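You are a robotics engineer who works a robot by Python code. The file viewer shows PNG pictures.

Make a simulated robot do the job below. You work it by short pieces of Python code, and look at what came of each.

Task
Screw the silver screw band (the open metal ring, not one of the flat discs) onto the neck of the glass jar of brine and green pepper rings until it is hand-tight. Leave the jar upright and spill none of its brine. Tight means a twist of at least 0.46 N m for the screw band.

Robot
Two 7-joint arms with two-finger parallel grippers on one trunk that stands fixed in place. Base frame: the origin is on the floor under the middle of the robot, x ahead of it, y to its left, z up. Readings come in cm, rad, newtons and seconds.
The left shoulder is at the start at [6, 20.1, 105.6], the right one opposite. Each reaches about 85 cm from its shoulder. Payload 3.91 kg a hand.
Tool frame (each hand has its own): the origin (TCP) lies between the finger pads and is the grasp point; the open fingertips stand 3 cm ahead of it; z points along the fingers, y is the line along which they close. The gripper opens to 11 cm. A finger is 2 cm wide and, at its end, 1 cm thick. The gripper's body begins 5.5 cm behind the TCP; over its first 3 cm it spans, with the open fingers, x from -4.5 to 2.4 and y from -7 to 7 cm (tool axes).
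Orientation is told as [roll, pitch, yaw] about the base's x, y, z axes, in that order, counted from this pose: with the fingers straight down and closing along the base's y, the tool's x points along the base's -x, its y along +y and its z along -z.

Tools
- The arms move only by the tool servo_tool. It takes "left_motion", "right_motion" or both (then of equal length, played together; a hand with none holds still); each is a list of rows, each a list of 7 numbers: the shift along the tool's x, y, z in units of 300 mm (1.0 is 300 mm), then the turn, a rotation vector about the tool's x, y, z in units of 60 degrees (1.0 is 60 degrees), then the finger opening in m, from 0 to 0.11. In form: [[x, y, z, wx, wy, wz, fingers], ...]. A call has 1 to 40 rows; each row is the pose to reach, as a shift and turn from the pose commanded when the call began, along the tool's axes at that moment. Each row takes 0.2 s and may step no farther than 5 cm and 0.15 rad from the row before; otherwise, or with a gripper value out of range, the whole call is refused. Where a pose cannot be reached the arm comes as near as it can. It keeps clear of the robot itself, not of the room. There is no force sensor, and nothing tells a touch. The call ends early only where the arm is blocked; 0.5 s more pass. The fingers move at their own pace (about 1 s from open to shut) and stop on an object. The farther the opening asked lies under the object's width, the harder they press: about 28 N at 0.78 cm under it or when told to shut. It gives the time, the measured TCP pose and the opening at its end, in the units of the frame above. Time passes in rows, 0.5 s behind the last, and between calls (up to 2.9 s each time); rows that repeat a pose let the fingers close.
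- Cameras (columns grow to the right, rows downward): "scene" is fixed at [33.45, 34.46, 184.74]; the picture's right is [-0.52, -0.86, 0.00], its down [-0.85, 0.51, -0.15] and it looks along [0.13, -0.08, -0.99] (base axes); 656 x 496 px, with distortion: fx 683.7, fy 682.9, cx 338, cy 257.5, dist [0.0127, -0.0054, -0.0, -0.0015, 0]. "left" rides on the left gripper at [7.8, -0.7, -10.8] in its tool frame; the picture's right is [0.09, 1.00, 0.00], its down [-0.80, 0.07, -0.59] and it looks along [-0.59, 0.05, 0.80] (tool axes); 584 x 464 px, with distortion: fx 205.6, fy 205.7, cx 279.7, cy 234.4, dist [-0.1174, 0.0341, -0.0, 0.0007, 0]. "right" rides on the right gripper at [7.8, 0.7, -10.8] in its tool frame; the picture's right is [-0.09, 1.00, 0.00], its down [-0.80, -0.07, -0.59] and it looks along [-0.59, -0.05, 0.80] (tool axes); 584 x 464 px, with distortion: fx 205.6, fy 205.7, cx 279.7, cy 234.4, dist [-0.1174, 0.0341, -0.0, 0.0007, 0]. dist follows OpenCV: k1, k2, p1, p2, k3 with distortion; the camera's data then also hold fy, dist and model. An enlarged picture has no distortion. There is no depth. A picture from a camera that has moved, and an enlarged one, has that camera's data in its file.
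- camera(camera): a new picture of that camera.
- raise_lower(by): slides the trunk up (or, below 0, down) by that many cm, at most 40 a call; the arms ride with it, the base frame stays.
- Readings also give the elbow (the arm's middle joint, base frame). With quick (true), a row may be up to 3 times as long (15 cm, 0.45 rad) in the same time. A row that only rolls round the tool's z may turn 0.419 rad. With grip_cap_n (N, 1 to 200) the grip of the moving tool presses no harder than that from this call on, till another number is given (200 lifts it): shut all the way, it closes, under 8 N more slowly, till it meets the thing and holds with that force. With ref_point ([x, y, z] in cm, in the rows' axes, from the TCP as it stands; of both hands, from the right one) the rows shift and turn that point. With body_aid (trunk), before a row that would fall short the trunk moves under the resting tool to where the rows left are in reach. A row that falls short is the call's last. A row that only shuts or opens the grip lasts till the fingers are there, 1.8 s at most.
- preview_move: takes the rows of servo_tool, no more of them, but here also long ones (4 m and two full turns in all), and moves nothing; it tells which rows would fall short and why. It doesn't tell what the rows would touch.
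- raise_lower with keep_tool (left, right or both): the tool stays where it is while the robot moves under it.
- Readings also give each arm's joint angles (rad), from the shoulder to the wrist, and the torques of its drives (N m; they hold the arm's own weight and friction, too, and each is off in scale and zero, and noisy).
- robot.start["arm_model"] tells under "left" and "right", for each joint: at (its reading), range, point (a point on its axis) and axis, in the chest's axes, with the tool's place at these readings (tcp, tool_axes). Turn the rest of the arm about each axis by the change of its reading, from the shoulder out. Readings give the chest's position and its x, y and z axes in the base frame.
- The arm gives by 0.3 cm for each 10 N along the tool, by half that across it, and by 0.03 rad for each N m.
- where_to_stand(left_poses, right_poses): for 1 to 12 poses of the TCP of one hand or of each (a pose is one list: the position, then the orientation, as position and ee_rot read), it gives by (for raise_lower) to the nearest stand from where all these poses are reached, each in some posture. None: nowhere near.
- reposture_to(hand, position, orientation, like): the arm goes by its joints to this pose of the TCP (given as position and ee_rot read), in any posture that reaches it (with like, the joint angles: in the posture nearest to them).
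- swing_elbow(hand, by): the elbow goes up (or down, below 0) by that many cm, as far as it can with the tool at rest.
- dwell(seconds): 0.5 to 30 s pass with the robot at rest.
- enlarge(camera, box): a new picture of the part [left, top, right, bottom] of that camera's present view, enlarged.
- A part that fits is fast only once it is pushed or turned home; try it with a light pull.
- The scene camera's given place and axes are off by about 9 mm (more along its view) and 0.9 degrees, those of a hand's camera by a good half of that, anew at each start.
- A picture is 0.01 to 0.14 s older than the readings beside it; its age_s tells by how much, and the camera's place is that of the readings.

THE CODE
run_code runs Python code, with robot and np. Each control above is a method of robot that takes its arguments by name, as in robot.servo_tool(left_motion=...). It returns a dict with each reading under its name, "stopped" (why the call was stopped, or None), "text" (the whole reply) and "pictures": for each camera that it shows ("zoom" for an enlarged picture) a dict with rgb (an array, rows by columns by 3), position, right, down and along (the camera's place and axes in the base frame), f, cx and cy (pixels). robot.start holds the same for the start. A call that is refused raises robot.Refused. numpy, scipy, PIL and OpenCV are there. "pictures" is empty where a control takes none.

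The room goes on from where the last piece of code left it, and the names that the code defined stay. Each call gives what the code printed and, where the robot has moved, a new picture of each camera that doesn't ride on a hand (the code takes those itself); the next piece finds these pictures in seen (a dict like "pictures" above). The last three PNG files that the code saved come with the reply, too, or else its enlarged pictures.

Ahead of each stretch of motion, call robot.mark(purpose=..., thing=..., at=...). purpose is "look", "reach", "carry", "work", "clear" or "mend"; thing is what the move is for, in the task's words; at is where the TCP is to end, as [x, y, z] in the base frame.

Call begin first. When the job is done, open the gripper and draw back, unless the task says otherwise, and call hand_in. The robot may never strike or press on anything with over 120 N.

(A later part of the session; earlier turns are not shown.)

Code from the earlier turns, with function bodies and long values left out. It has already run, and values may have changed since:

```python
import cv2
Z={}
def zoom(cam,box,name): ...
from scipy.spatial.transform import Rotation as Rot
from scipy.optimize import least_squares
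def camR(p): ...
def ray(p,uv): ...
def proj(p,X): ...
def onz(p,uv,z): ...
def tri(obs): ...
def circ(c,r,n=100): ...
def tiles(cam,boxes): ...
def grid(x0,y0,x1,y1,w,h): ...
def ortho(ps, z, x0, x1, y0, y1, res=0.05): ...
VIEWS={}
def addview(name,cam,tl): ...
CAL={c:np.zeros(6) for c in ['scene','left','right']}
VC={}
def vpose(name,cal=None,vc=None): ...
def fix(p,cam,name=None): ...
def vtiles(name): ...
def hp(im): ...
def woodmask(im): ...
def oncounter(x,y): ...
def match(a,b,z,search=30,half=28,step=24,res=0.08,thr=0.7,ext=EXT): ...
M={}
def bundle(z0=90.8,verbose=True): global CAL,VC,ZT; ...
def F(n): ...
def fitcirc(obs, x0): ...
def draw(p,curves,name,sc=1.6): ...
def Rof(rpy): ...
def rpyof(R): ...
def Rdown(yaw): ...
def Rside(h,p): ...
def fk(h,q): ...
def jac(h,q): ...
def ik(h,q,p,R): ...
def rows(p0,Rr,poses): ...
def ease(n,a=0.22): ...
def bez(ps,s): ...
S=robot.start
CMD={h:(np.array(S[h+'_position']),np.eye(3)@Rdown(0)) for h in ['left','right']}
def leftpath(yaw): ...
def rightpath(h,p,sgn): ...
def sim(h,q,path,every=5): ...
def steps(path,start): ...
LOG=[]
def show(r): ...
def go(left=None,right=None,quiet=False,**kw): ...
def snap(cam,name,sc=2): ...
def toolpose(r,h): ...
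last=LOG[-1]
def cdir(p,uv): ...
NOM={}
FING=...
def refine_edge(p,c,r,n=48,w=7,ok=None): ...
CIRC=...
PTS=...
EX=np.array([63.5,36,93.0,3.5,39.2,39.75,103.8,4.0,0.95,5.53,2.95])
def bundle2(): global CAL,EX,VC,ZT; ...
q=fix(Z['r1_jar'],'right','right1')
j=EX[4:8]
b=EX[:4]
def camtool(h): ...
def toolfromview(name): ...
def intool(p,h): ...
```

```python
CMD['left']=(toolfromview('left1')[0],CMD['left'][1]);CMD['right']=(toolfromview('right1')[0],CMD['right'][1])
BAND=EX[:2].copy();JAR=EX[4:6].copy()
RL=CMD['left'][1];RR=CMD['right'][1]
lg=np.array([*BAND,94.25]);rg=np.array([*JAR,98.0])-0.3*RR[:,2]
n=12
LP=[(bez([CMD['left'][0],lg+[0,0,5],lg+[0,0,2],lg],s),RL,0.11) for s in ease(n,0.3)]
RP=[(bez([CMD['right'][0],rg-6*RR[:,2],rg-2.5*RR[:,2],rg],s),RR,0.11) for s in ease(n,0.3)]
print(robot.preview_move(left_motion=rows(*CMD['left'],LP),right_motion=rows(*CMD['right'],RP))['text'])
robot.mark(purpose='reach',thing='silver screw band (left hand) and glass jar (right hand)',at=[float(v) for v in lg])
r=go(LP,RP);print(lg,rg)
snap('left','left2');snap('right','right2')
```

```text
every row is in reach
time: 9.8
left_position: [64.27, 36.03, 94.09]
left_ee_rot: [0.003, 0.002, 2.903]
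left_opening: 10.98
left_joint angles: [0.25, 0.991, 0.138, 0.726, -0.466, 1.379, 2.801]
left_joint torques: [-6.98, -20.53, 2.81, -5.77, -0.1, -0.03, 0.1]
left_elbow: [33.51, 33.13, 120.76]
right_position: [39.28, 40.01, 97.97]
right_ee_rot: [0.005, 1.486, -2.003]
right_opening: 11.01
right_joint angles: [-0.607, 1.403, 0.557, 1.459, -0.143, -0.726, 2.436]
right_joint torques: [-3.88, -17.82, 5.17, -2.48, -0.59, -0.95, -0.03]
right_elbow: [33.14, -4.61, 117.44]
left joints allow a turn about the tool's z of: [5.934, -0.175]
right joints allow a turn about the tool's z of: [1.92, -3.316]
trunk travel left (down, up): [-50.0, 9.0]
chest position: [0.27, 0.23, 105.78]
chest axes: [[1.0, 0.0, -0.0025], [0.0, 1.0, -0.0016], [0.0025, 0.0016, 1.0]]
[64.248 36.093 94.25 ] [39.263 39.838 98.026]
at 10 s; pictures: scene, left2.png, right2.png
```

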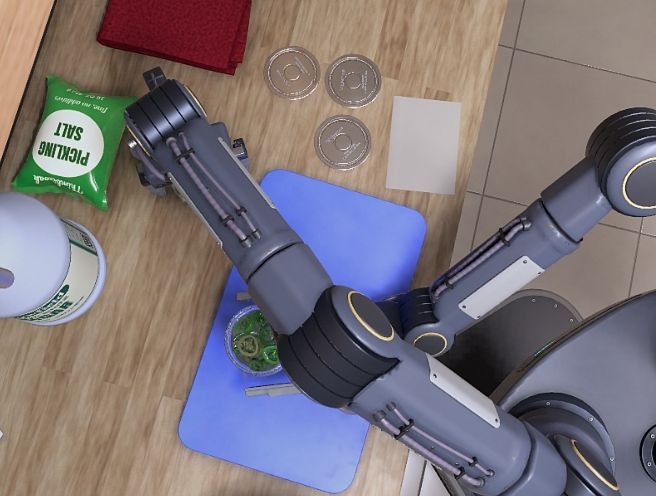

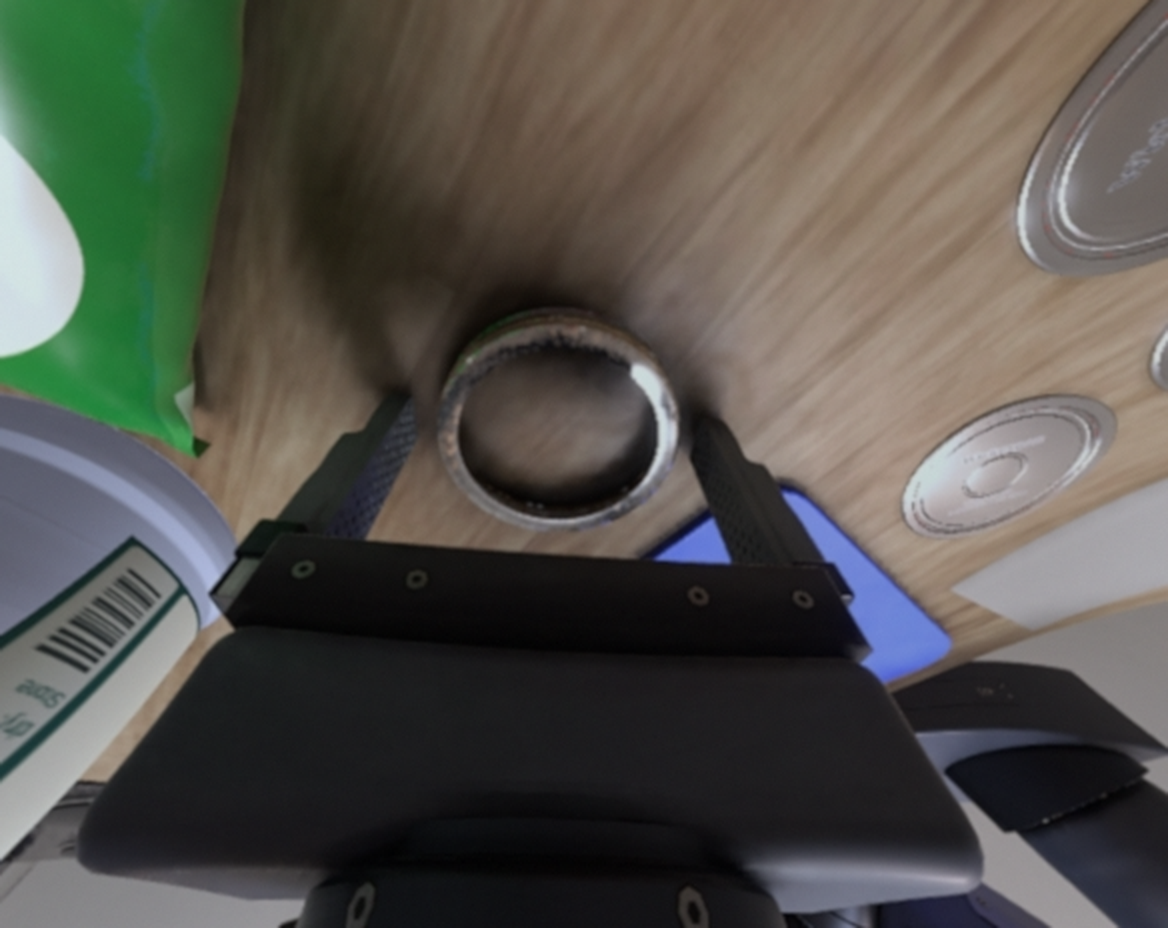

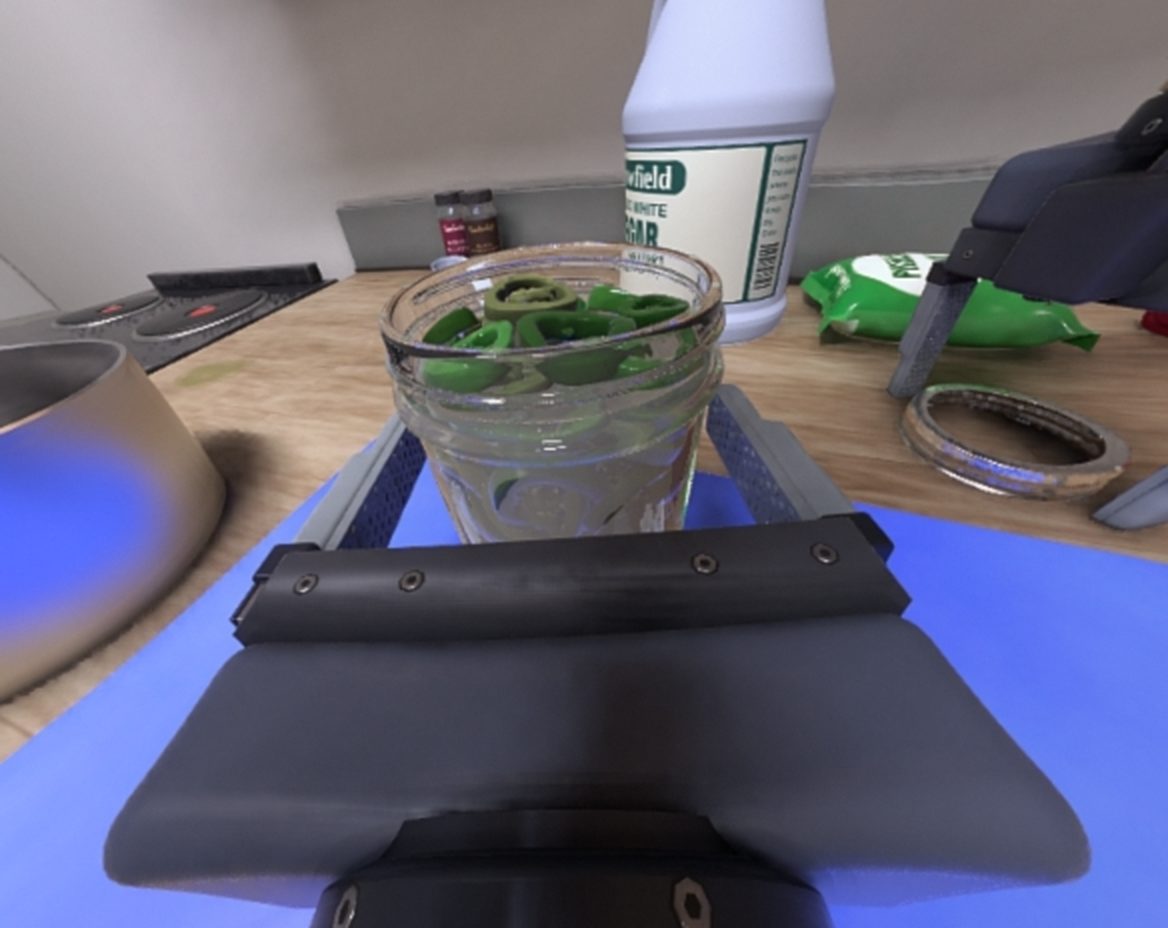

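```python
addview('left2','left',tiles('left',grid(110,0,530,270,140,90)))
addview('right2','right',tiles('right',[[180,100,380,280]]))
zoom('left',[205,140,355,275],'l2_band');zoom('right',[180,110,375,265],'r2_jar');zoom('right',[430,165,584,285],'r2_band')
for v in ['left2','right2']:
    tp,tR=toolfromview(v);print(v,tp,rpyof(tR))
b=EX[:4];j=EX[4:8]
draw(fix(Z['l2_band'],'left'),[circ(b[:3],b[3]),circ(b[:3],4.3),circ([b[0],b[1],ZT],4.4)],'a',2)
draw(fix(Z['r2_jar'],'right'),[circ(j[:3],j[3]),circ([j[0],j[1],j[2]-2.1],4.35),circ([j[0],j[1],98],4.0)],'b',2)
draw(fix(Z['r2_band'],'right'),[circ(b[:3],b[3]),circ([b[0],b[1],ZT],4.4)],'c',2)
```

```text
l2_band (462, 584, 3) {'position': array([ 71.99,  35.11, 104.94]), 'right': array([-0.15 , -0.989,  0.003]), 'down': array([-0.796,  0.123,  0.593]), 'along': array([-0.587,  0.086, -0.805]), 'f': 680.3, 'cx': 291.1, 'cy': 324.8, 'age_s': 0.035}
r2_jar (462, 584, 3) {'position': array([ 35.54,  30.52, 106.66]), 'right': array([ 0.901, -0.425, -0.088]), 'down': array([-0.342, -0.57 , -0.747]), 'along': array([ 0.267,  0.703, -0.659]), 'f': 576.6, 'cx': 299.3, 'cy': 373.2, 'age_s': 0.028}
r2_band (462, 584, 3) {'position': array([ 35.54,  30.52, 106.66]), 'right': array([ 0.901, -0.425, -0.088]), 'down': array([-0.342, -0.57 , -0.747]), 'along': array([ 0.267,  0.703, -0.659]), 'f': 709.5, 'cx': -549.9, 'cy': 267.0, 'age_s': 0.028}
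left2 [64.258 36.235 94.127] [0.003 0.002 2.903]
right2 [39.135 39.969 97.956] [-0.003  1.484 -2.007]
at 10 s; pictures: a.png, b.png, c.png
```

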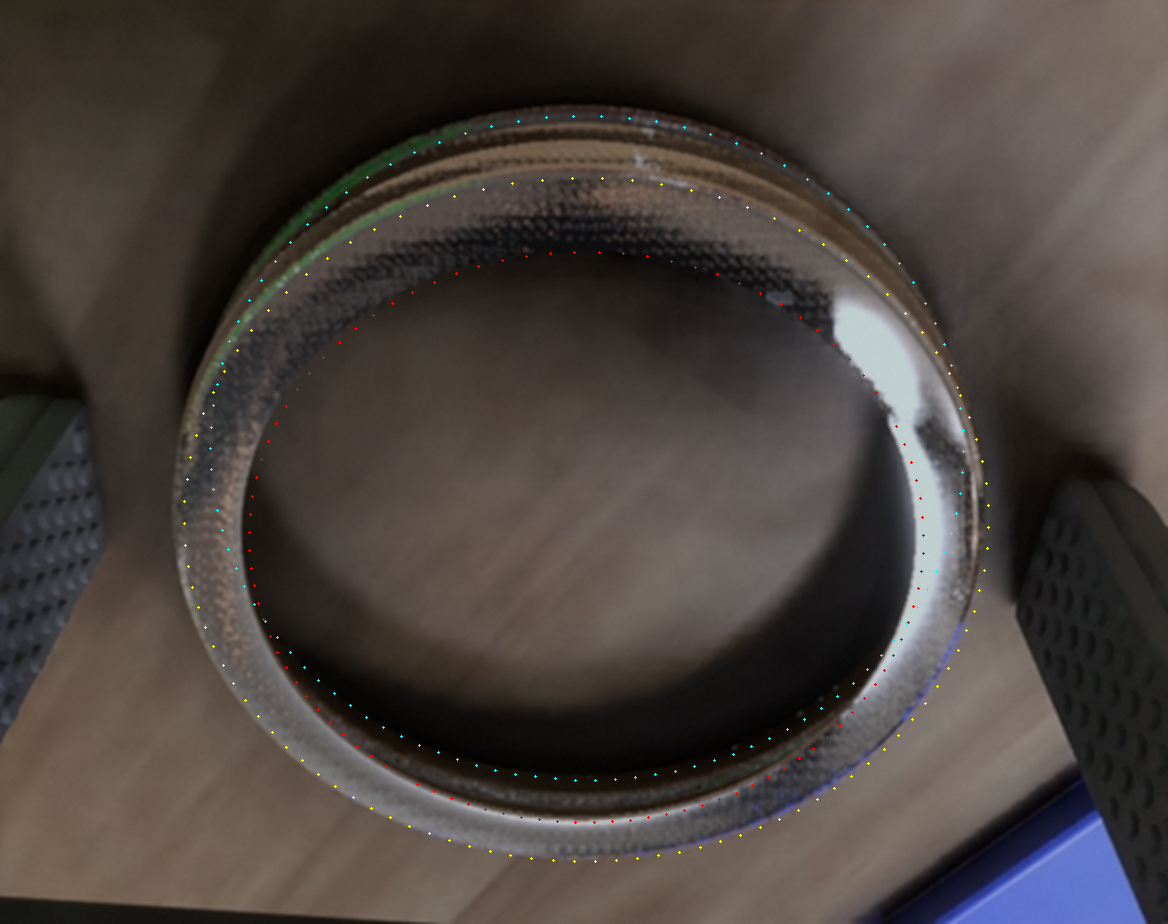

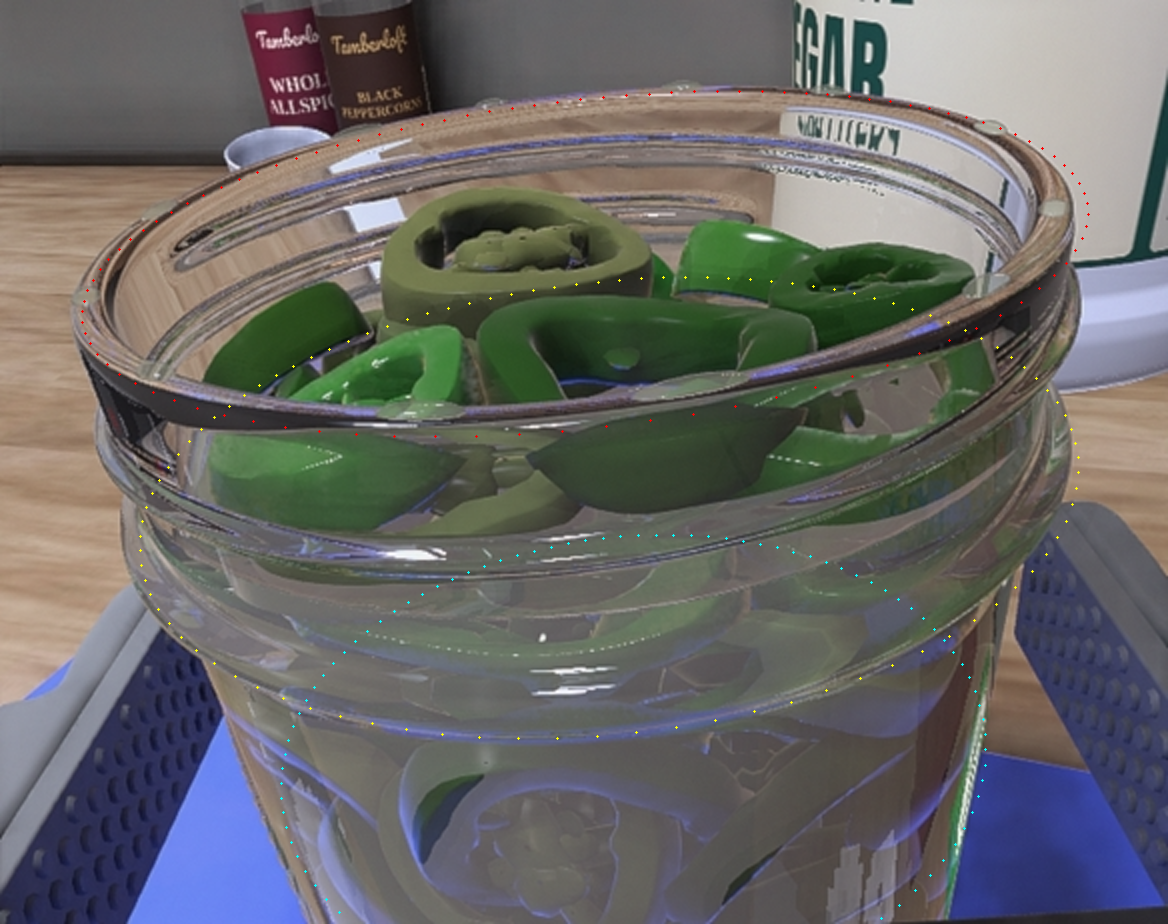

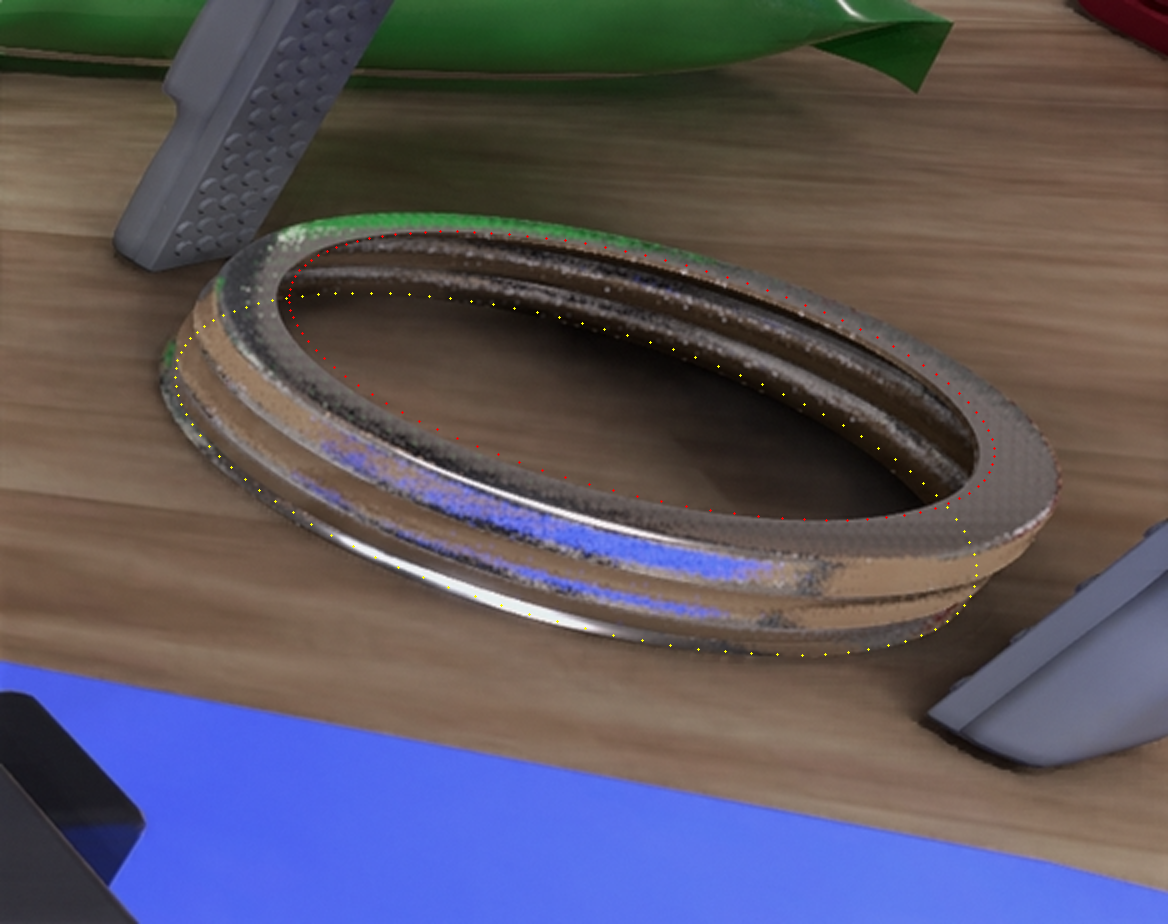

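```python
def h2(p): return (np.array(p,float)+.5)/2-.5
CIRC['band']+=[('left2',cdir(Z['l2_band'],h2([[241,540],[914,540],[580,252],[580,818]]))),
               ('right2',cdir(Z['r2_band'],h2([[277,296],[420,232],[977,458],[810,520],[520,472],[700,272]])))]
CIRC['jar']+=[('right2',cdir(Z['r2_jar'],h2([[73,315],[1073,215],[750,88],[430,116],[230,175],[930,106]])))]
for a,b_ in [('left1','left2'),('scene0','left2')]:
    M[a,b_]=match(a,b_,ZT,search=6,thr=0.72);print(a,b_,len(M[a,b_]))
bundle2()
tp,tR=toolfromview('left2');print('left',tp,'band top in tool',tR.T@(EX[:3]-tp),'tip above counter',tp[2]-2.95-ZT)
tp,tR=toolfromview('right2');print('right',tp,'jar axis in tool',tR.T@(np.array([*EX[4:6],tp[2]])-tp))
b=EX[:4];j=EX[4:8]
draw(fix(Z['r2_jar'],'right','right2'),[circ(j[:3],j[3]),circ([j[0],j[1],j[2]-2.15],4.38),circ([j[0],j[1],98],4.08)],'b',2)
```

```text
left1 left2 18
scene0 left2 16
scene [-1.044  0.634 -1.383] [0.372 1.687 0.079] sd [0.163 0.182 0.125] [0.11  0.098 0.08 ]
left [ 0.274 -0.243 -0.228] [ 0.035 -0.585 -0.092] sd [0.033 0.04  0.072] [0.094 0.099 0.081]
right [-0.091  0.087  0.046] [ 0.173 -0.248  0.157] sd [0.03  0.042 0.078] [0.103 0.09  0.08 ]
table 90.91984353395415 0.05801963881087731
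EX [ 64.254  36.139  92.568   3.628  39.369  40.135 103.577   4.065   0.951   5.515   2.908] sd [0.044 0.039 0.058 0.01  0.042 0.051 0.062 0.022 0.011 0.031 0.058]
med res [0.17, 0.14, 0.13, 0.29, 0.4, 0.3, 0.44, 0.53, 0.44, 0.29, 0.3, 0.75, 0.26, 0.19, 0.38, 0.2, 0.54, 0.46, 0.7, 0.5, 0.23, 0.22, 0.1]
left0 [-0.046 -0.036 -0.026] [-0.007  0.001  0.02 ]
right0 [0.036 0.024 0.009] [-0.026  0.026  0.048]
left1 [-0.044  0.013  0.018] [ 0.012 -0.209 -0.075]
right1 [0.007 0.007 0.014] [ 0.012 -0.009 -0.021]
left2 [ 0.031  0.012 -0.011] [ 0.008 -0.006  0.065]
right2 [ 0.033  0.005 -0.002] [-0.012  0.074 -0.023]
left [64.252 36.207 94.141] band top in tool [0.015 0.059 1.574] tip above counter 0.27161004483426154
right [39.178 39.942 97.947] jar axis in tool [0.022 0.093 0.255]
at 10 s; pictures: b.png
```

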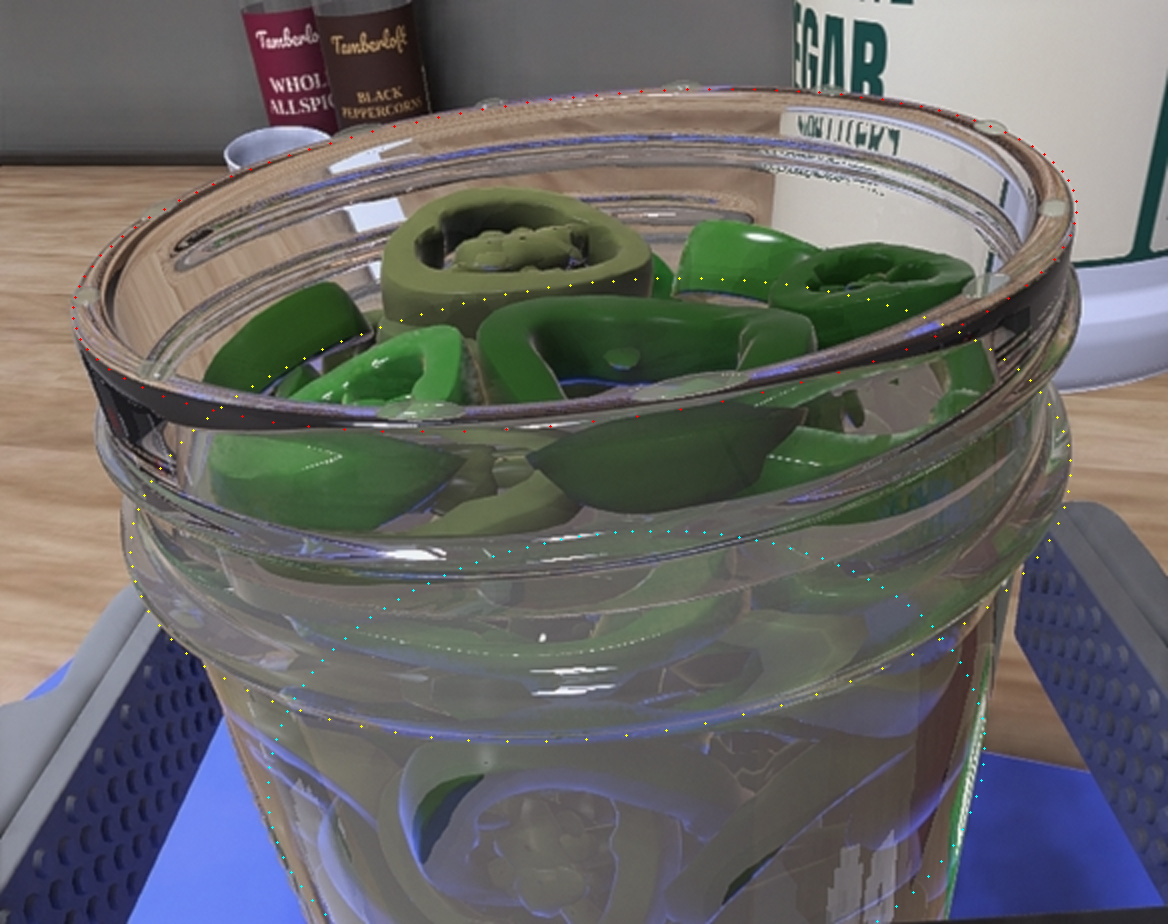

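```python
pl,pr_=CMD['left'][0],CMD['right'][0]
gl=[0.103,0.096,0.091,0.087,0.083,0.083,0.083];gr=[0.101,0.092,0.086,0.082,0.078,0.074,0.069]
LP=[(pl+RL[:,1]*0.05*min(1,(i+1)/3),RL,g) for i,g in enumerate(gl)]
RP=[(pr_+RR[:,1]*0.06*min(1,(i+1)/3),RR,g) for i,g in enumerate(gr)]
robot.mark(purpose='reach',thing='silver screw band (left hand) and glass jar (right hand)',at=[float(v) for v in LP[-1][0]])
r=go(LP,RP)
zoom('left',[205,140,355,275],'l3_band');zoom('right',[180,110,375,265],'r3_jar');zoom('right',[430,165,584,285],'r3_band')
```

```text
time: 12.5
left_position: [64.34, 35.98, 94.15]
left_ee_rot: [-0.002, 0.002, 2.901]
left_opening: 8.95
left_joint angles: [0.244, 0.991, 0.134, 0.73, -0.468, 1.377, 2.806]
left_joint torques: [-6.33, -20.68, 2.73, -5.0, -0.08, 0.01, 0.08]
left_elbow: [33.22, 32.77, 120.53]
right_position: [39.34, 39.93, 98.03]
right_ee_rot: [-0.019, 1.484, -2.021]
right_opening: 8.12
right_joint angles: [-0.602, 1.403, 0.56, 1.461, -0.148, -0.724, 2.436]
right_joint torques: [-3.27, -17.4, 4.7, -2.61, -0.51, -1.01, 0.01]
right_elbow: [33.45, -4.24, 117.45]
left joints allow a turn about the tool's z of: [5.934, -0.175]
right joints allow a turn about the tool's z of: [1.92, -3.316]
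trunk travel left (down, up): [-50.0, 9.0]
chest position: [0.26, 0.24, 105.78]
chest axes: [[1.0, 0.0001, -0.0024], [-0.0001, 1.0, -0.0017], [0.0024, 0.0017, 1.0]]
l3_band (462, 584, 3) {'position': array([ 72.06,  34.8 , 104.95]), 'right': array([-0.152, -0.988, -0.002]), 'down': array([-0.797,  0.121,  0.592]), 'along': array([-0.585,  0.092, -0.806]), 'f': 680.3, 'cx': 291.1, 'cy': 324.8, 'age_s': 0.025}
r3_jar (462, 584, 3) {'position': array([ 35.52,  30.53, 106.62]), 'right': array([ 0.902, -0.423, -0.09 ]), 'down': array([-0.342, -0.571, -0.747]), 'along': array([ 0.265,  0.704, -0.659]), 'f': 576.6, 'cx': 299.3, 'cy': 373.2, 'age_s': 0.017}
r3_band (462, 584, 3) {'position': array([ 35.52,  30.53, 106.62]), 'right': array([ 0.902, -0.423, -0.09 ]), 'down': array([-0.342, -0.571, -0.747]), 'along': array([ 0.265,  0.704, -0.659]), 'f': 709.5, 'cx': -549.9, 'cy': 267.0, 'age_s': 0.017}
at 13 s; pictures: scene, l3_band.png, r3_jar.png, r3_band.png
```

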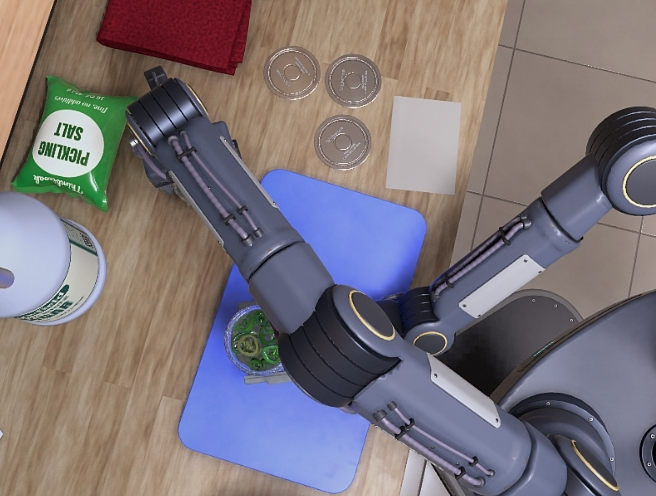

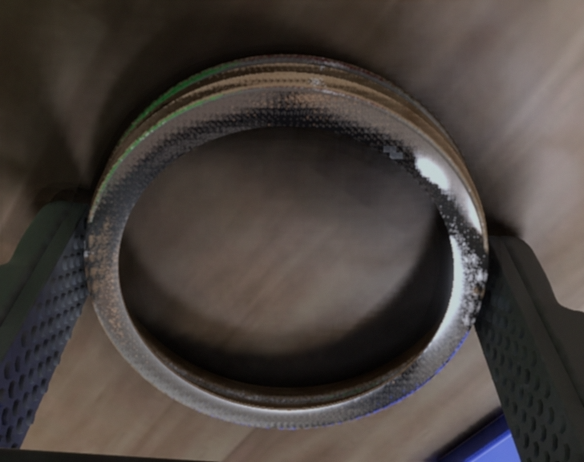

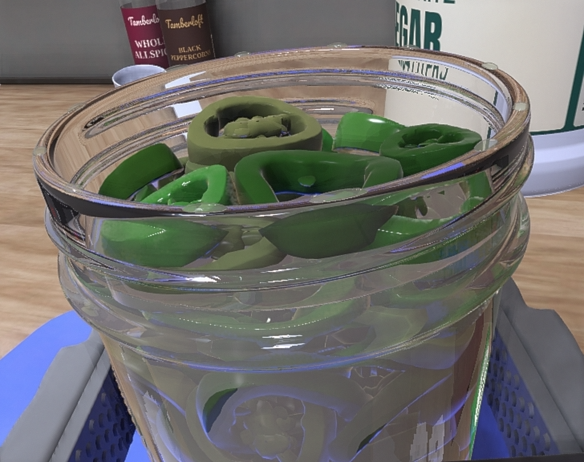

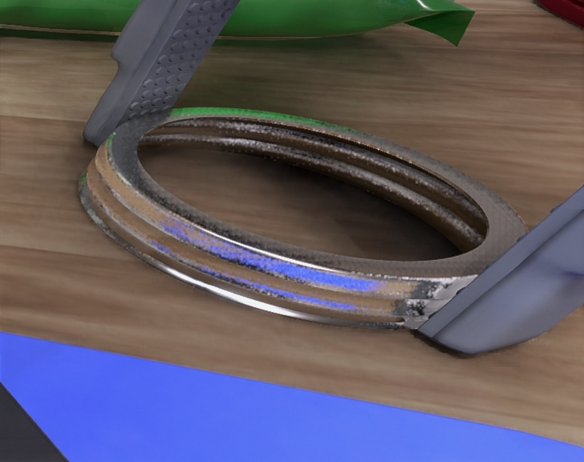

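```python
JAR=EX[4:6].copy()
p0=CMD['left'][0];YAW=3.10
ctrl=[p0,p0+[0,0,15],[55,37.6,113],[*JAR,113],[*JAR,107.9]]
ss=np.linspace(0,1,400);pts=np.array([bez(ctrl,s) for s in ss]);L=np.r_[0,np.cumsum(np.linalg.norm(np.diff(pts,axis=0),axis=1))]
e=ease(22,0.3);sv=np.interp(e*L[-1],L,ss)
LP=[(bez(ctrl,s),Rdown(2.9+(YAW-2.9)*k),0.083) for s,k in zip(sv,e)]
for p,_,_ in LP: print(p,'dist',round(np.linalg.norm(p[:2]-JAR),1),'band bottom over rim',round(p[2]-3.22-103.7,1))
print(steps(LP,CMD['left']))
pv=robot.preview_move(left_motion=rows(*CMD['left'],LP));print(pv['text'])
assert 'every row is in reach' in pv['text']
assert all(p[2]-3.22-103.7>0.9 for p,_,_ in LP if np.linalg.norm(p[:2]-JAR)<11)
robot.mark(purpose='carry',thing='silver screw band',at=[float(v) for v in LP[-1][0]])
r=go(LP)
zoom('left',[205,140,355,275],'l4_band');zoom('right',[165,60,395,265],'r4_jar');snap('right','right4')
```

```text
[64.235 36.044 94.434] dist 25.2 band bottom over rim -12.5
[64.227 36.045 94.983] dist 25.2 band bottom over rim -11.9
[64.192 36.051 95.895] dist 25.2 band bottom over rim -11.0
[64.09  36.068 97.169] dist 25.1 band bottom over rim -9.8
[63.859 36.107 98.794] dist 24.8 band bottom over rim -8.1
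[ 63.399  36.184 100.745] dist 24.4 band bottom over rim -6.2
[ 62.574  36.322 102.929] dist 23.5 band bottom over rim -4.0
[ 61.371  36.522 104.999] dist 22.3 band bottom over rim -1.9
[ 59.817  36.781 106.812] dist 20.7 band bottom over rim -0.1
[ 57.966  37.087 108.313] dist 18.8 band bottom over rim 1.4
[ 55.899  37.429 109.491] dist 16.7 band bottom over rim 2.6
[ 53.689  37.793 110.364] dist 14.5 band bottom over rim 3.4
[ 51.391  38.171 110.96 ] dist 12.2 band bottom over rim 4.0
[ 49.042  38.556 111.301] dist 9.8 band bottom over rim 4.4
[ 46.67   38.945 111.389] dist 7.4 band bottom over rim 4.5
[ 44.371  39.32  111.208] dist 5.1 band bottom over rim 4.3
[ 42.441  39.635 110.783] dist 3.1 band bottom over rim 3.9
[ 40.951  39.878 110.155] dist 1.6 band bottom over rim 3.2
[ 39.961  40.039 109.379] dist 0.6 band bottom over rim 2.5
[ 39.492  40.115 108.61 ] dist 0.1 band bottom over rim 1.7
[ 39.377  40.134 108.08 ] dist 0.0 band bottom over rim 1.2
[ 39.369  40.135 107.9  ] dist 0.0 band bottom over rim 1.0
(np.float64(2.4045380904709144), 0.012987012987013139)
every row is in reach
time: 17.4
left_position: [39.4, 40.21, 107.84]
left_ee_rot: [0.003, -0.004, 3.103]
left_opening: 8.95
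left_joint angles: [0.398, 0.126, 0.093, 1.614, -0.356, 1.312, 2.871]
left_joint torques: [-2.21, -10.94, 3.12, -5.58, -0.01, -0.05, 0.03]
left_elbow: [9.81, 33.12, 136.65]
right_position: [39.34, 39.91, 98.03]
right_ee_rot: [-0.02, 1.489, -2.023]
right_opening: 8.12
right_joint angles: [-0.6, 1.401, 0.562, 1.459, -0.15, -0.721, 2.438]
right_joint torques: [-3.91, -17.65, 4.87, -2.59, -0.41, -0.82, -0.05]
right_elbow: [33.44, -4.51, 117.28]
left joints allow a turn about the tool's z of: [5.934, -0.175]
trunk travel left (down, up): [-50.0, 9.0]
chest position: [0.27, 0.19, 105.64]
chest axes: [[1.0, 0.0, -0.0017], [0.0, 1.0, -0.0018], [0.0017, 0.0018, 1.0]]
l4_band (462, 584, 3) {'position': array([ 47.33,  40.73, 118.57]), 'right': array([ 0.048, -0.999,  0.002]), 'down': array([-0.8  , -0.037,  0.599]), 'along': array([-0.598, -0.031, -0.801]), 'f': 680.3, 'cx': 291.1, 'cy': 324.8, 'age_s': 0.022}
r4_jar (462, 584, 3) {'position': array([ 35.53,  30.51, 106.61]), 'right': array([ 0.902, -0.422, -0.09 ]), 'down': array([-0.342, -0.571, -0.747]), 'along': array([ 0.264,  0.704, -0.659]), 'f': 423.5, 'cx': 291.9, 'cy': 396.3, 'age_s': 0.015}
at 17 s; pictures: scene, l4_band.png, r4_jar.png, right4.png
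```

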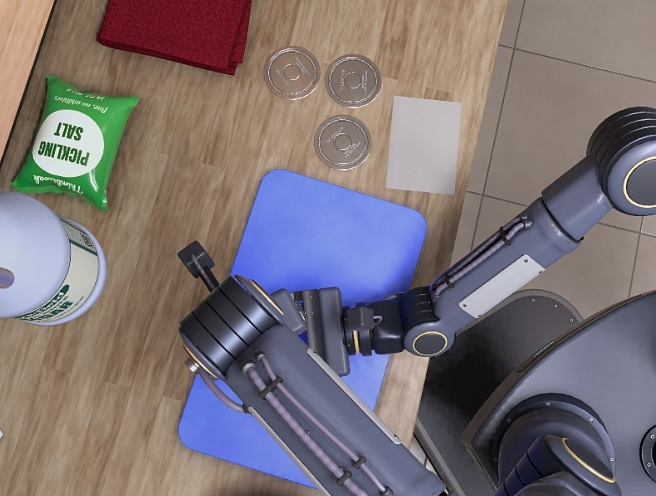

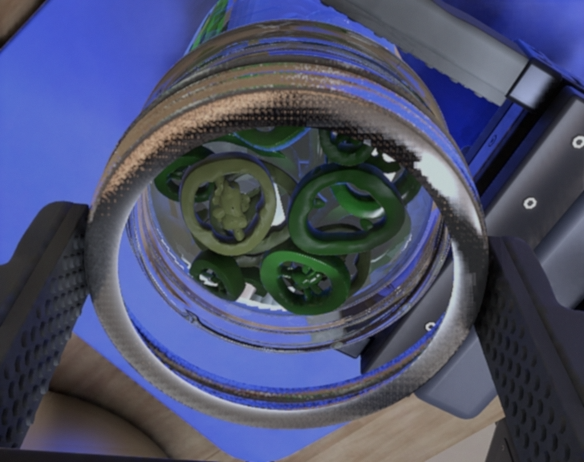

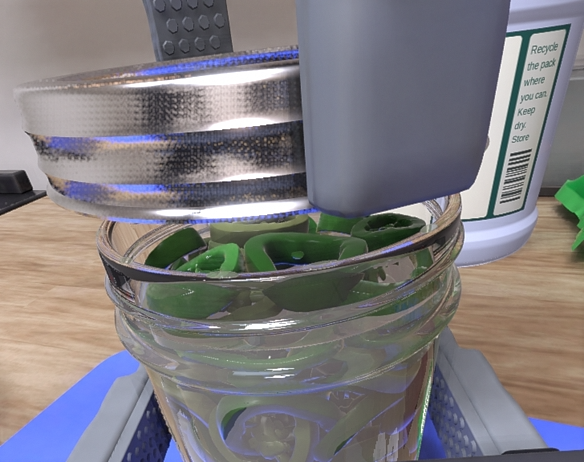

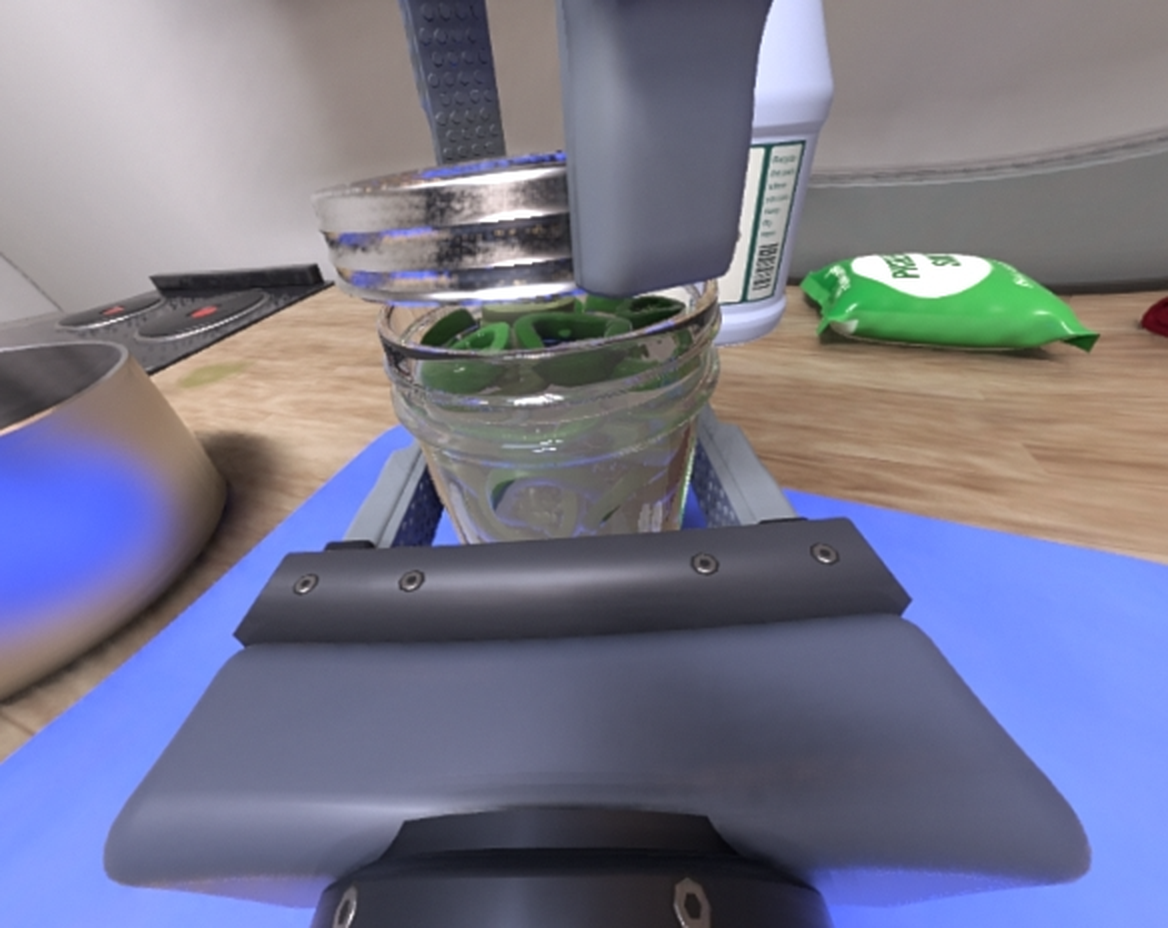

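```python
addview('left4','left',[Z['l4_band']]);addview('right4','right',[Z['r4_jar']])
tp,tR=toolfromview('left4');print('left',tp,rpyof(tR))
print('right',toolfromview('right4')[0])
BT=np.array([0.015,0.0,1.574])
def tcirc(tp,tR,c,r,n=120): return tp+circ(c,r,n)@tR.T
j=EX[4:8]
cur=[circ(j[:3],j[3]),tcirc(tp,tR,BT,3.628),tcirc(tp,tR,BT+[0,0,0.08],4.4),tcirc(tp,tR,BT+[0,0,1.55],4.5),circ([j[0],j[1],j[2]-2.15],4.4)]
draw(fix(Z['l4_band'],'left'),cur,'a',2)
draw(fix(Z['r4_jar'],'right'),cur,'b',2)
p=robot.enlarge(camera='left',box=[225,170,335,255])['pictures']['zoom'];Z['l4_in']=p
draw(fix(p,'left'),cur,'c',2)
```

```text
left [ 39.453  40.314 107.811] [ 0.003 -0.005  3.101]
right [39.083 39.98  97.912]
at 17 s; pictures: a.png, b.png, c.png
```

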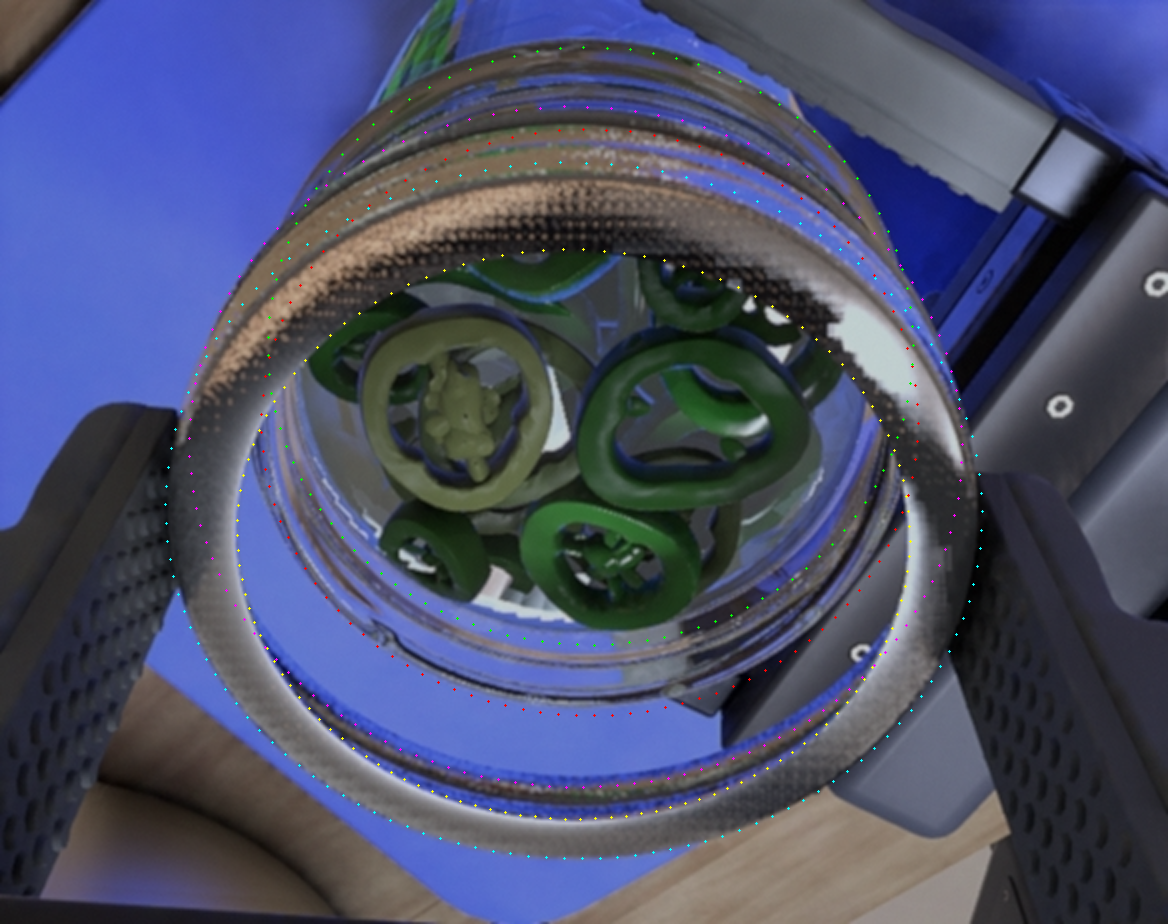

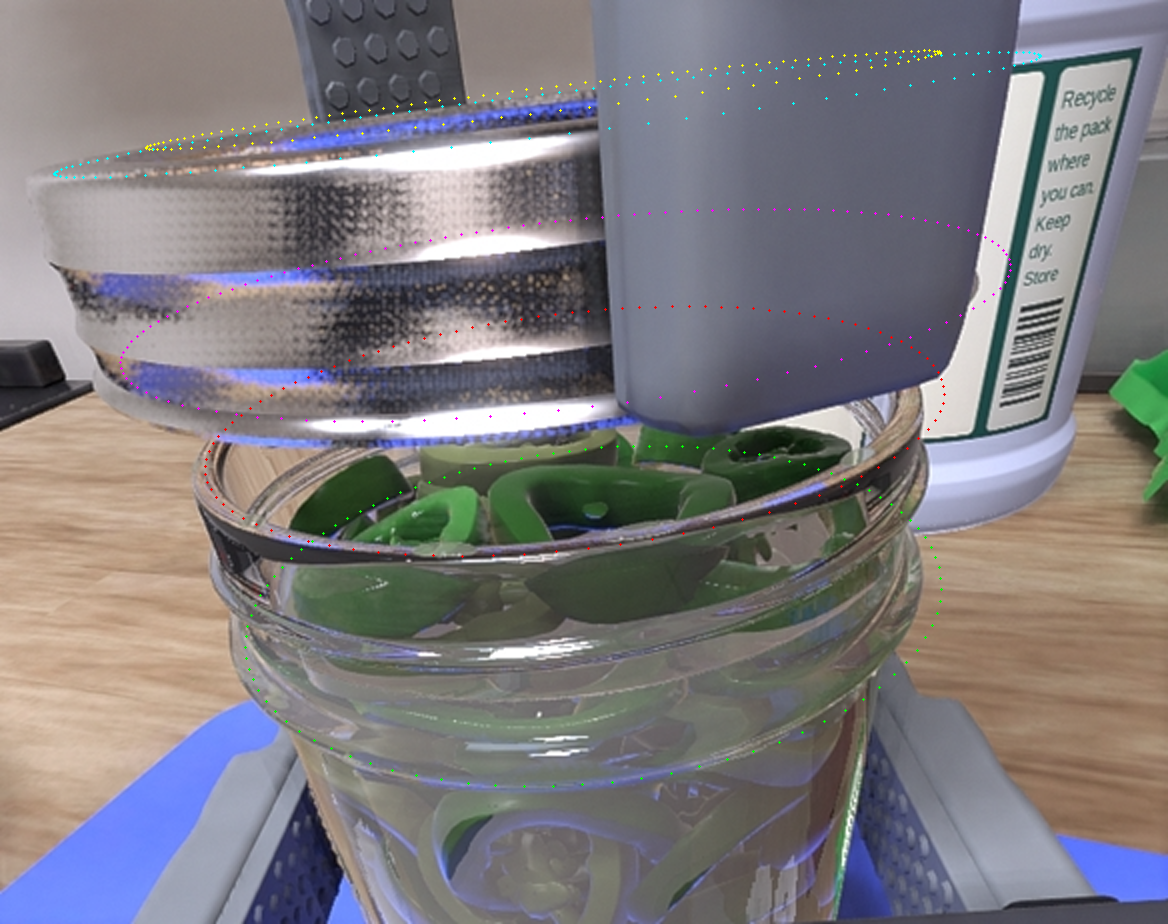

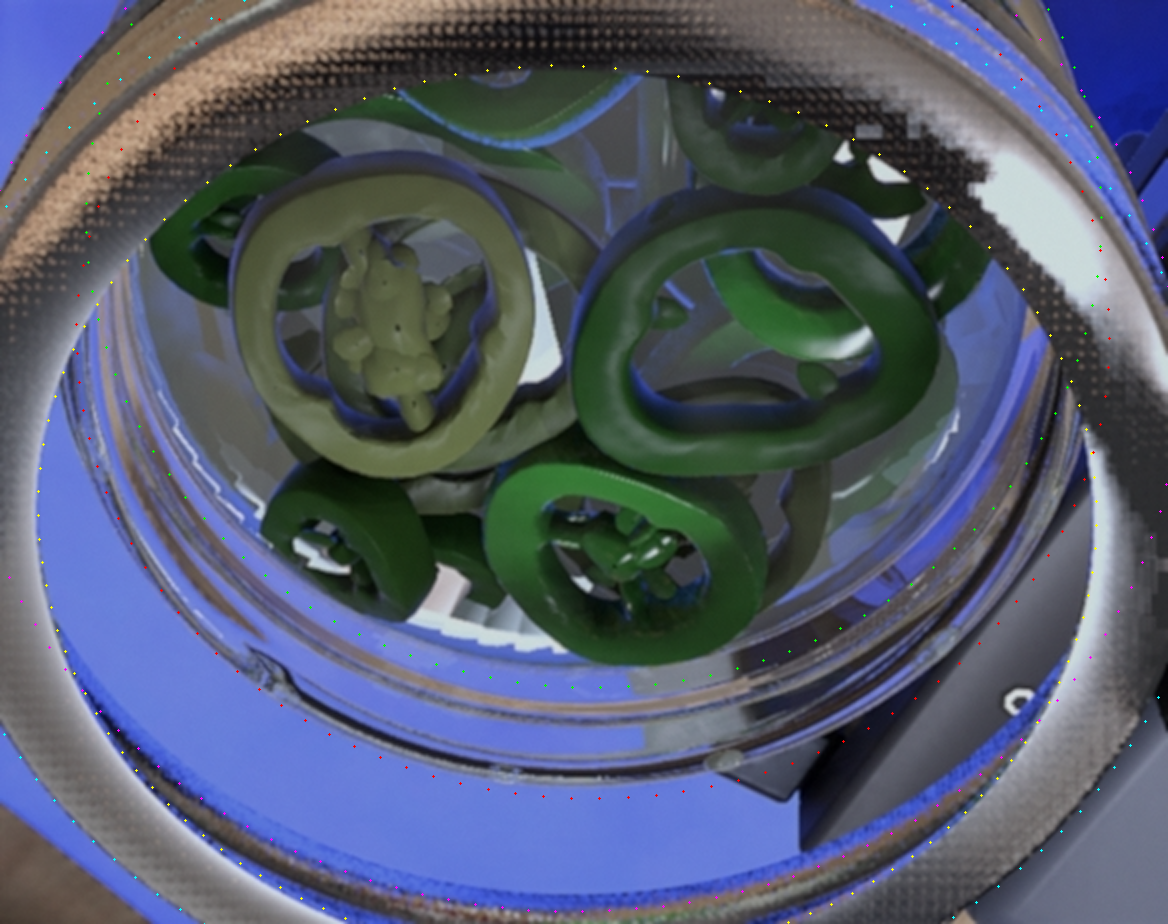

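```python
def cres(p,C,uv):
    u=proj(p,C);o=[];n=len(C)
    for w in uv:
        i=np.argmin(((u-w)**2).sum(1));t=u[(i+1)%n]-u[i-1];t/=np.linalg.norm(t);d=w-u[i];o.append(t[0]*d[1]-t[1]*d[0])
    return np.array(o)
pc=fix(Z['l4_in'],'left');pa=fix(Z['l4_band'],'left')
rim=h2([[62,375],[130,555],[330,722],[520,778],[620,783],[850,715],[960,635],[1060,520]]);bead=h2([[580,42],[400,92],[780,95]])
def rr_(x): return np.r_[cres(pc,circ(x[:3],4.065,1500),rim)/1.5,cres(pa,circ(x[:3]-[0,0,2.15],4.4,1500),bead)/3,(x[2]-EX[6])/0.1]
s=least_squares(rr_,EX[4:7],diff_step=1e-4);print('jar by left cam',s.x,s.fun,'band-jar',(tp+tR@(BT+[0,0,1.6]))-s.x)
pb=fix(Z['r4_jar'],'right')
s1=least_squares(lambda x:np.r_[cres(pb,circ(x,4.065,1500),h2([[193,470],[923,392],[420,560],[750,512]])),cres(pb,circ(x-[0,0,2.15],4.4,1500),h2([[229,635],[921,580]]))],EX[4:7],diff_step=1e-4);print('jar by right',s1.x,s1.fun)
s2=least_squares(lambda x:cres(pb,circ(x,4.5,1500),h2([[95,375],[978,290],[370,444],[550,437]])),tp+tR@(BT+[0,0,1.55]),diff_step=1e-4);print('band by right',s2.x,s2.fun,s2.x-s1.x)
d=s2.x-s1.x;print('across',d@RR[:,1],'along',d[:2]@RR[:2,2])
```

```text
jar by left cam [ 39.55   40.232 103.602] [ 1.002  1.219 -0.998 -0.931 -0.035 -0.904 -0.92   2.669 -1.86  -1.235 -0.275  0.259] band-jar [-0.099  0.072  1.035]
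jar by right [ 39.21   40.265 103.544] [-1.555  0.522  0.627 -0.586  1.864 -0.31 ]
band by right [ 39.152  40.336 104.587] [ 0.144 -0.109 -1.677  1.718] [-0.058  0.072  1.043]
across -0.08292789727784275 along 0.04024320618744633
at 17 s; pictures: none, as the robot has not moved
```

```python
p0=CMD['left'][0].copy();RL=CMD['left'][1]
e=ease(7,0.35)
LP=[(p0+np.array([0.08,-0.07,0])*min(1,s*3)+[0,0,-1.9*s],RL,0.083) for s in e]
robot.mark(purpose='carry',thing='silver screw band',at=[float(v) for v in LP[-1][0]])
r=go(LP)
zoom('left',[205,140,355,275],'l5_band');zoom('right',[165,60,395,265],'r5_jar')
print(CMD['left'][0])
```

```text
time: 19.0
left_position: [39.4, 40.11, 105.88]
left_ee_rot: [0.0, -0.002, 3.102]
left_opening: 8.95
left_joint angles: [0.403, 0.141, 0.084, 1.656, -0.365, 1.251, 2.88]
left_joint torques: [-3.04, -10.15, 3.64, -5.29, -0.04, 0.06, 0.1]
left_elbow: [10.31, 33.26, 136.18]
right_position: [39.43, 39.95, 98.01]
right_ee_rot: [-0.007, 1.489, -2.01]
right_opening: 8.12
right_joint angles: [-0.6, 1.401, 0.56, 1.461, -0.15, -0.723, 2.438]
right_joint torques: [-3.62, -17.26, 5.45, -2.72, -0.71, -0.98, 0.05]
right_elbow: [33.44, -4.51, 117.28]
left joints allow a turn about the tool's z of: [5.934, -0.175]
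trunk travel left (down, up): [-50.0, 9.0]
chest position: [0.27, 0.17, 105.64]
chest axes: [[1.0, -0.0001, -0.0017], [0.0001, 1.0, -0.0016], [0.0017, 0.0016, 1.0]]
l5_band (462, 584, 3) {'position': array([ 47.16,  40.52, 116.77]), 'right': array([ 0.048, -0.999,  0.   ]), 'down': array([-0.801, -0.039,  0.598]), 'along': array([-0.597, -0.029, -0.802]), 'f': 680.3, 'cx': 291.1, 'cy': 324.8, 'age_s': 0.032}
r5_jar (462, 584, 3) {'position': array([ 35.57,  30.34, 106.57]), 'right': array([ 0.901, -0.425, -0.088]), 'down': array([-0.341, -0.568, -0.749]), 'along': array([ 0.268,  0.705, -0.657]), 'f': 423.5, 'cx': 291.9, 'cy': 396.3, 'age_s': 0.025}
[ 39.449  40.065 106.   ]
at 19 s; pictures: scene, l5_band.png, r5_jar.png
```

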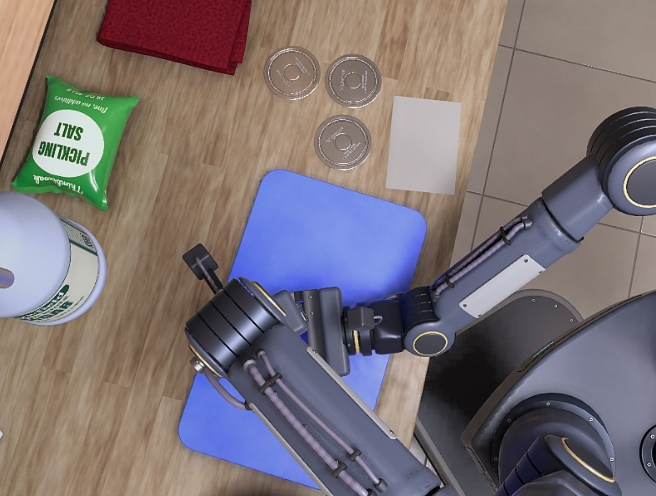

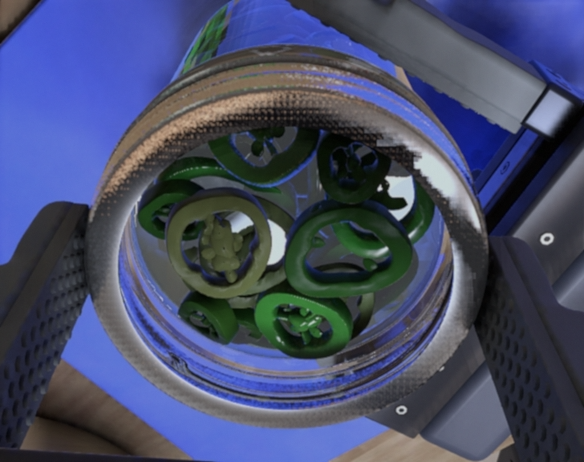

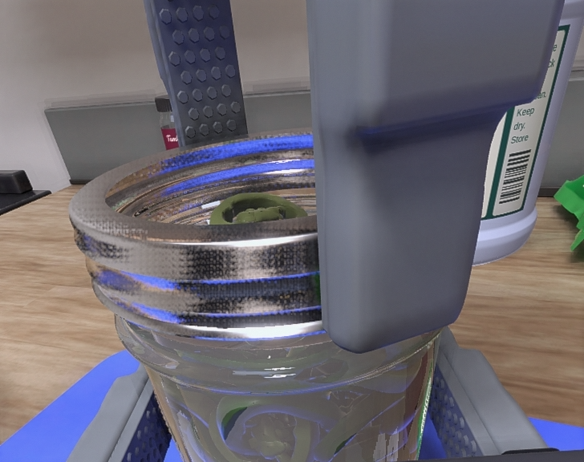

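```python
pb=fix(Z['r4_jar'],'right')   # same box; the right hand rests, so one camera pose serves for all
JR=s1.x.copy()
def bandcurves(c): # c: centre of the bottom bead
    return [circ(c,4.5),circ(c+[0,0,1.55],3.628),circ(c+[0,0,1.47],4.36),circ(JR-[0,0,2.15],4.4)]
def rdraw(name,c,out):
    q=dict(pb);q['rgb']=Z[name]['rgb'];draw(q,bandcurves(c),out,2)
s3=least_squares(lambda x:cres(pb,circ(x,4.5,1500),[[93,290],[250,341],[150,327],[200,337],[310,337]]),JR+[0,0,-0.8],diff_step=1e-4);print(s3.x,s3.x-JR,s3.fun)
rdraw('r5_jar',s2.x+[0.08,-0.07,-1.9],'a')
def wrench(h,ra,rb):
    J=jac(h,rb[h+'_joint angles']).copy();J[:3]/=100
    dt=np.array(rb[h+'_joint torques'])-np.array(ra[h+'_joint torques'])
    return dt,J[2]
print(wrench('left',LOG[-2],LOG[-1]))
```

```text
[ 39.293  39.439 103.09 ] [ 0.083 -0.826 -0.453] [ 0.045  0.683 -0.145 -0.266 -0.313]
(array([-0.83,  0.79,  0.52,  0.29, -0.03,  0.11,  0.07]), array([-0.114, -0.365,  0.104, -0.277, -0.001, -0.   , -0.   ]))
at 19 s; pictures: a.png
```

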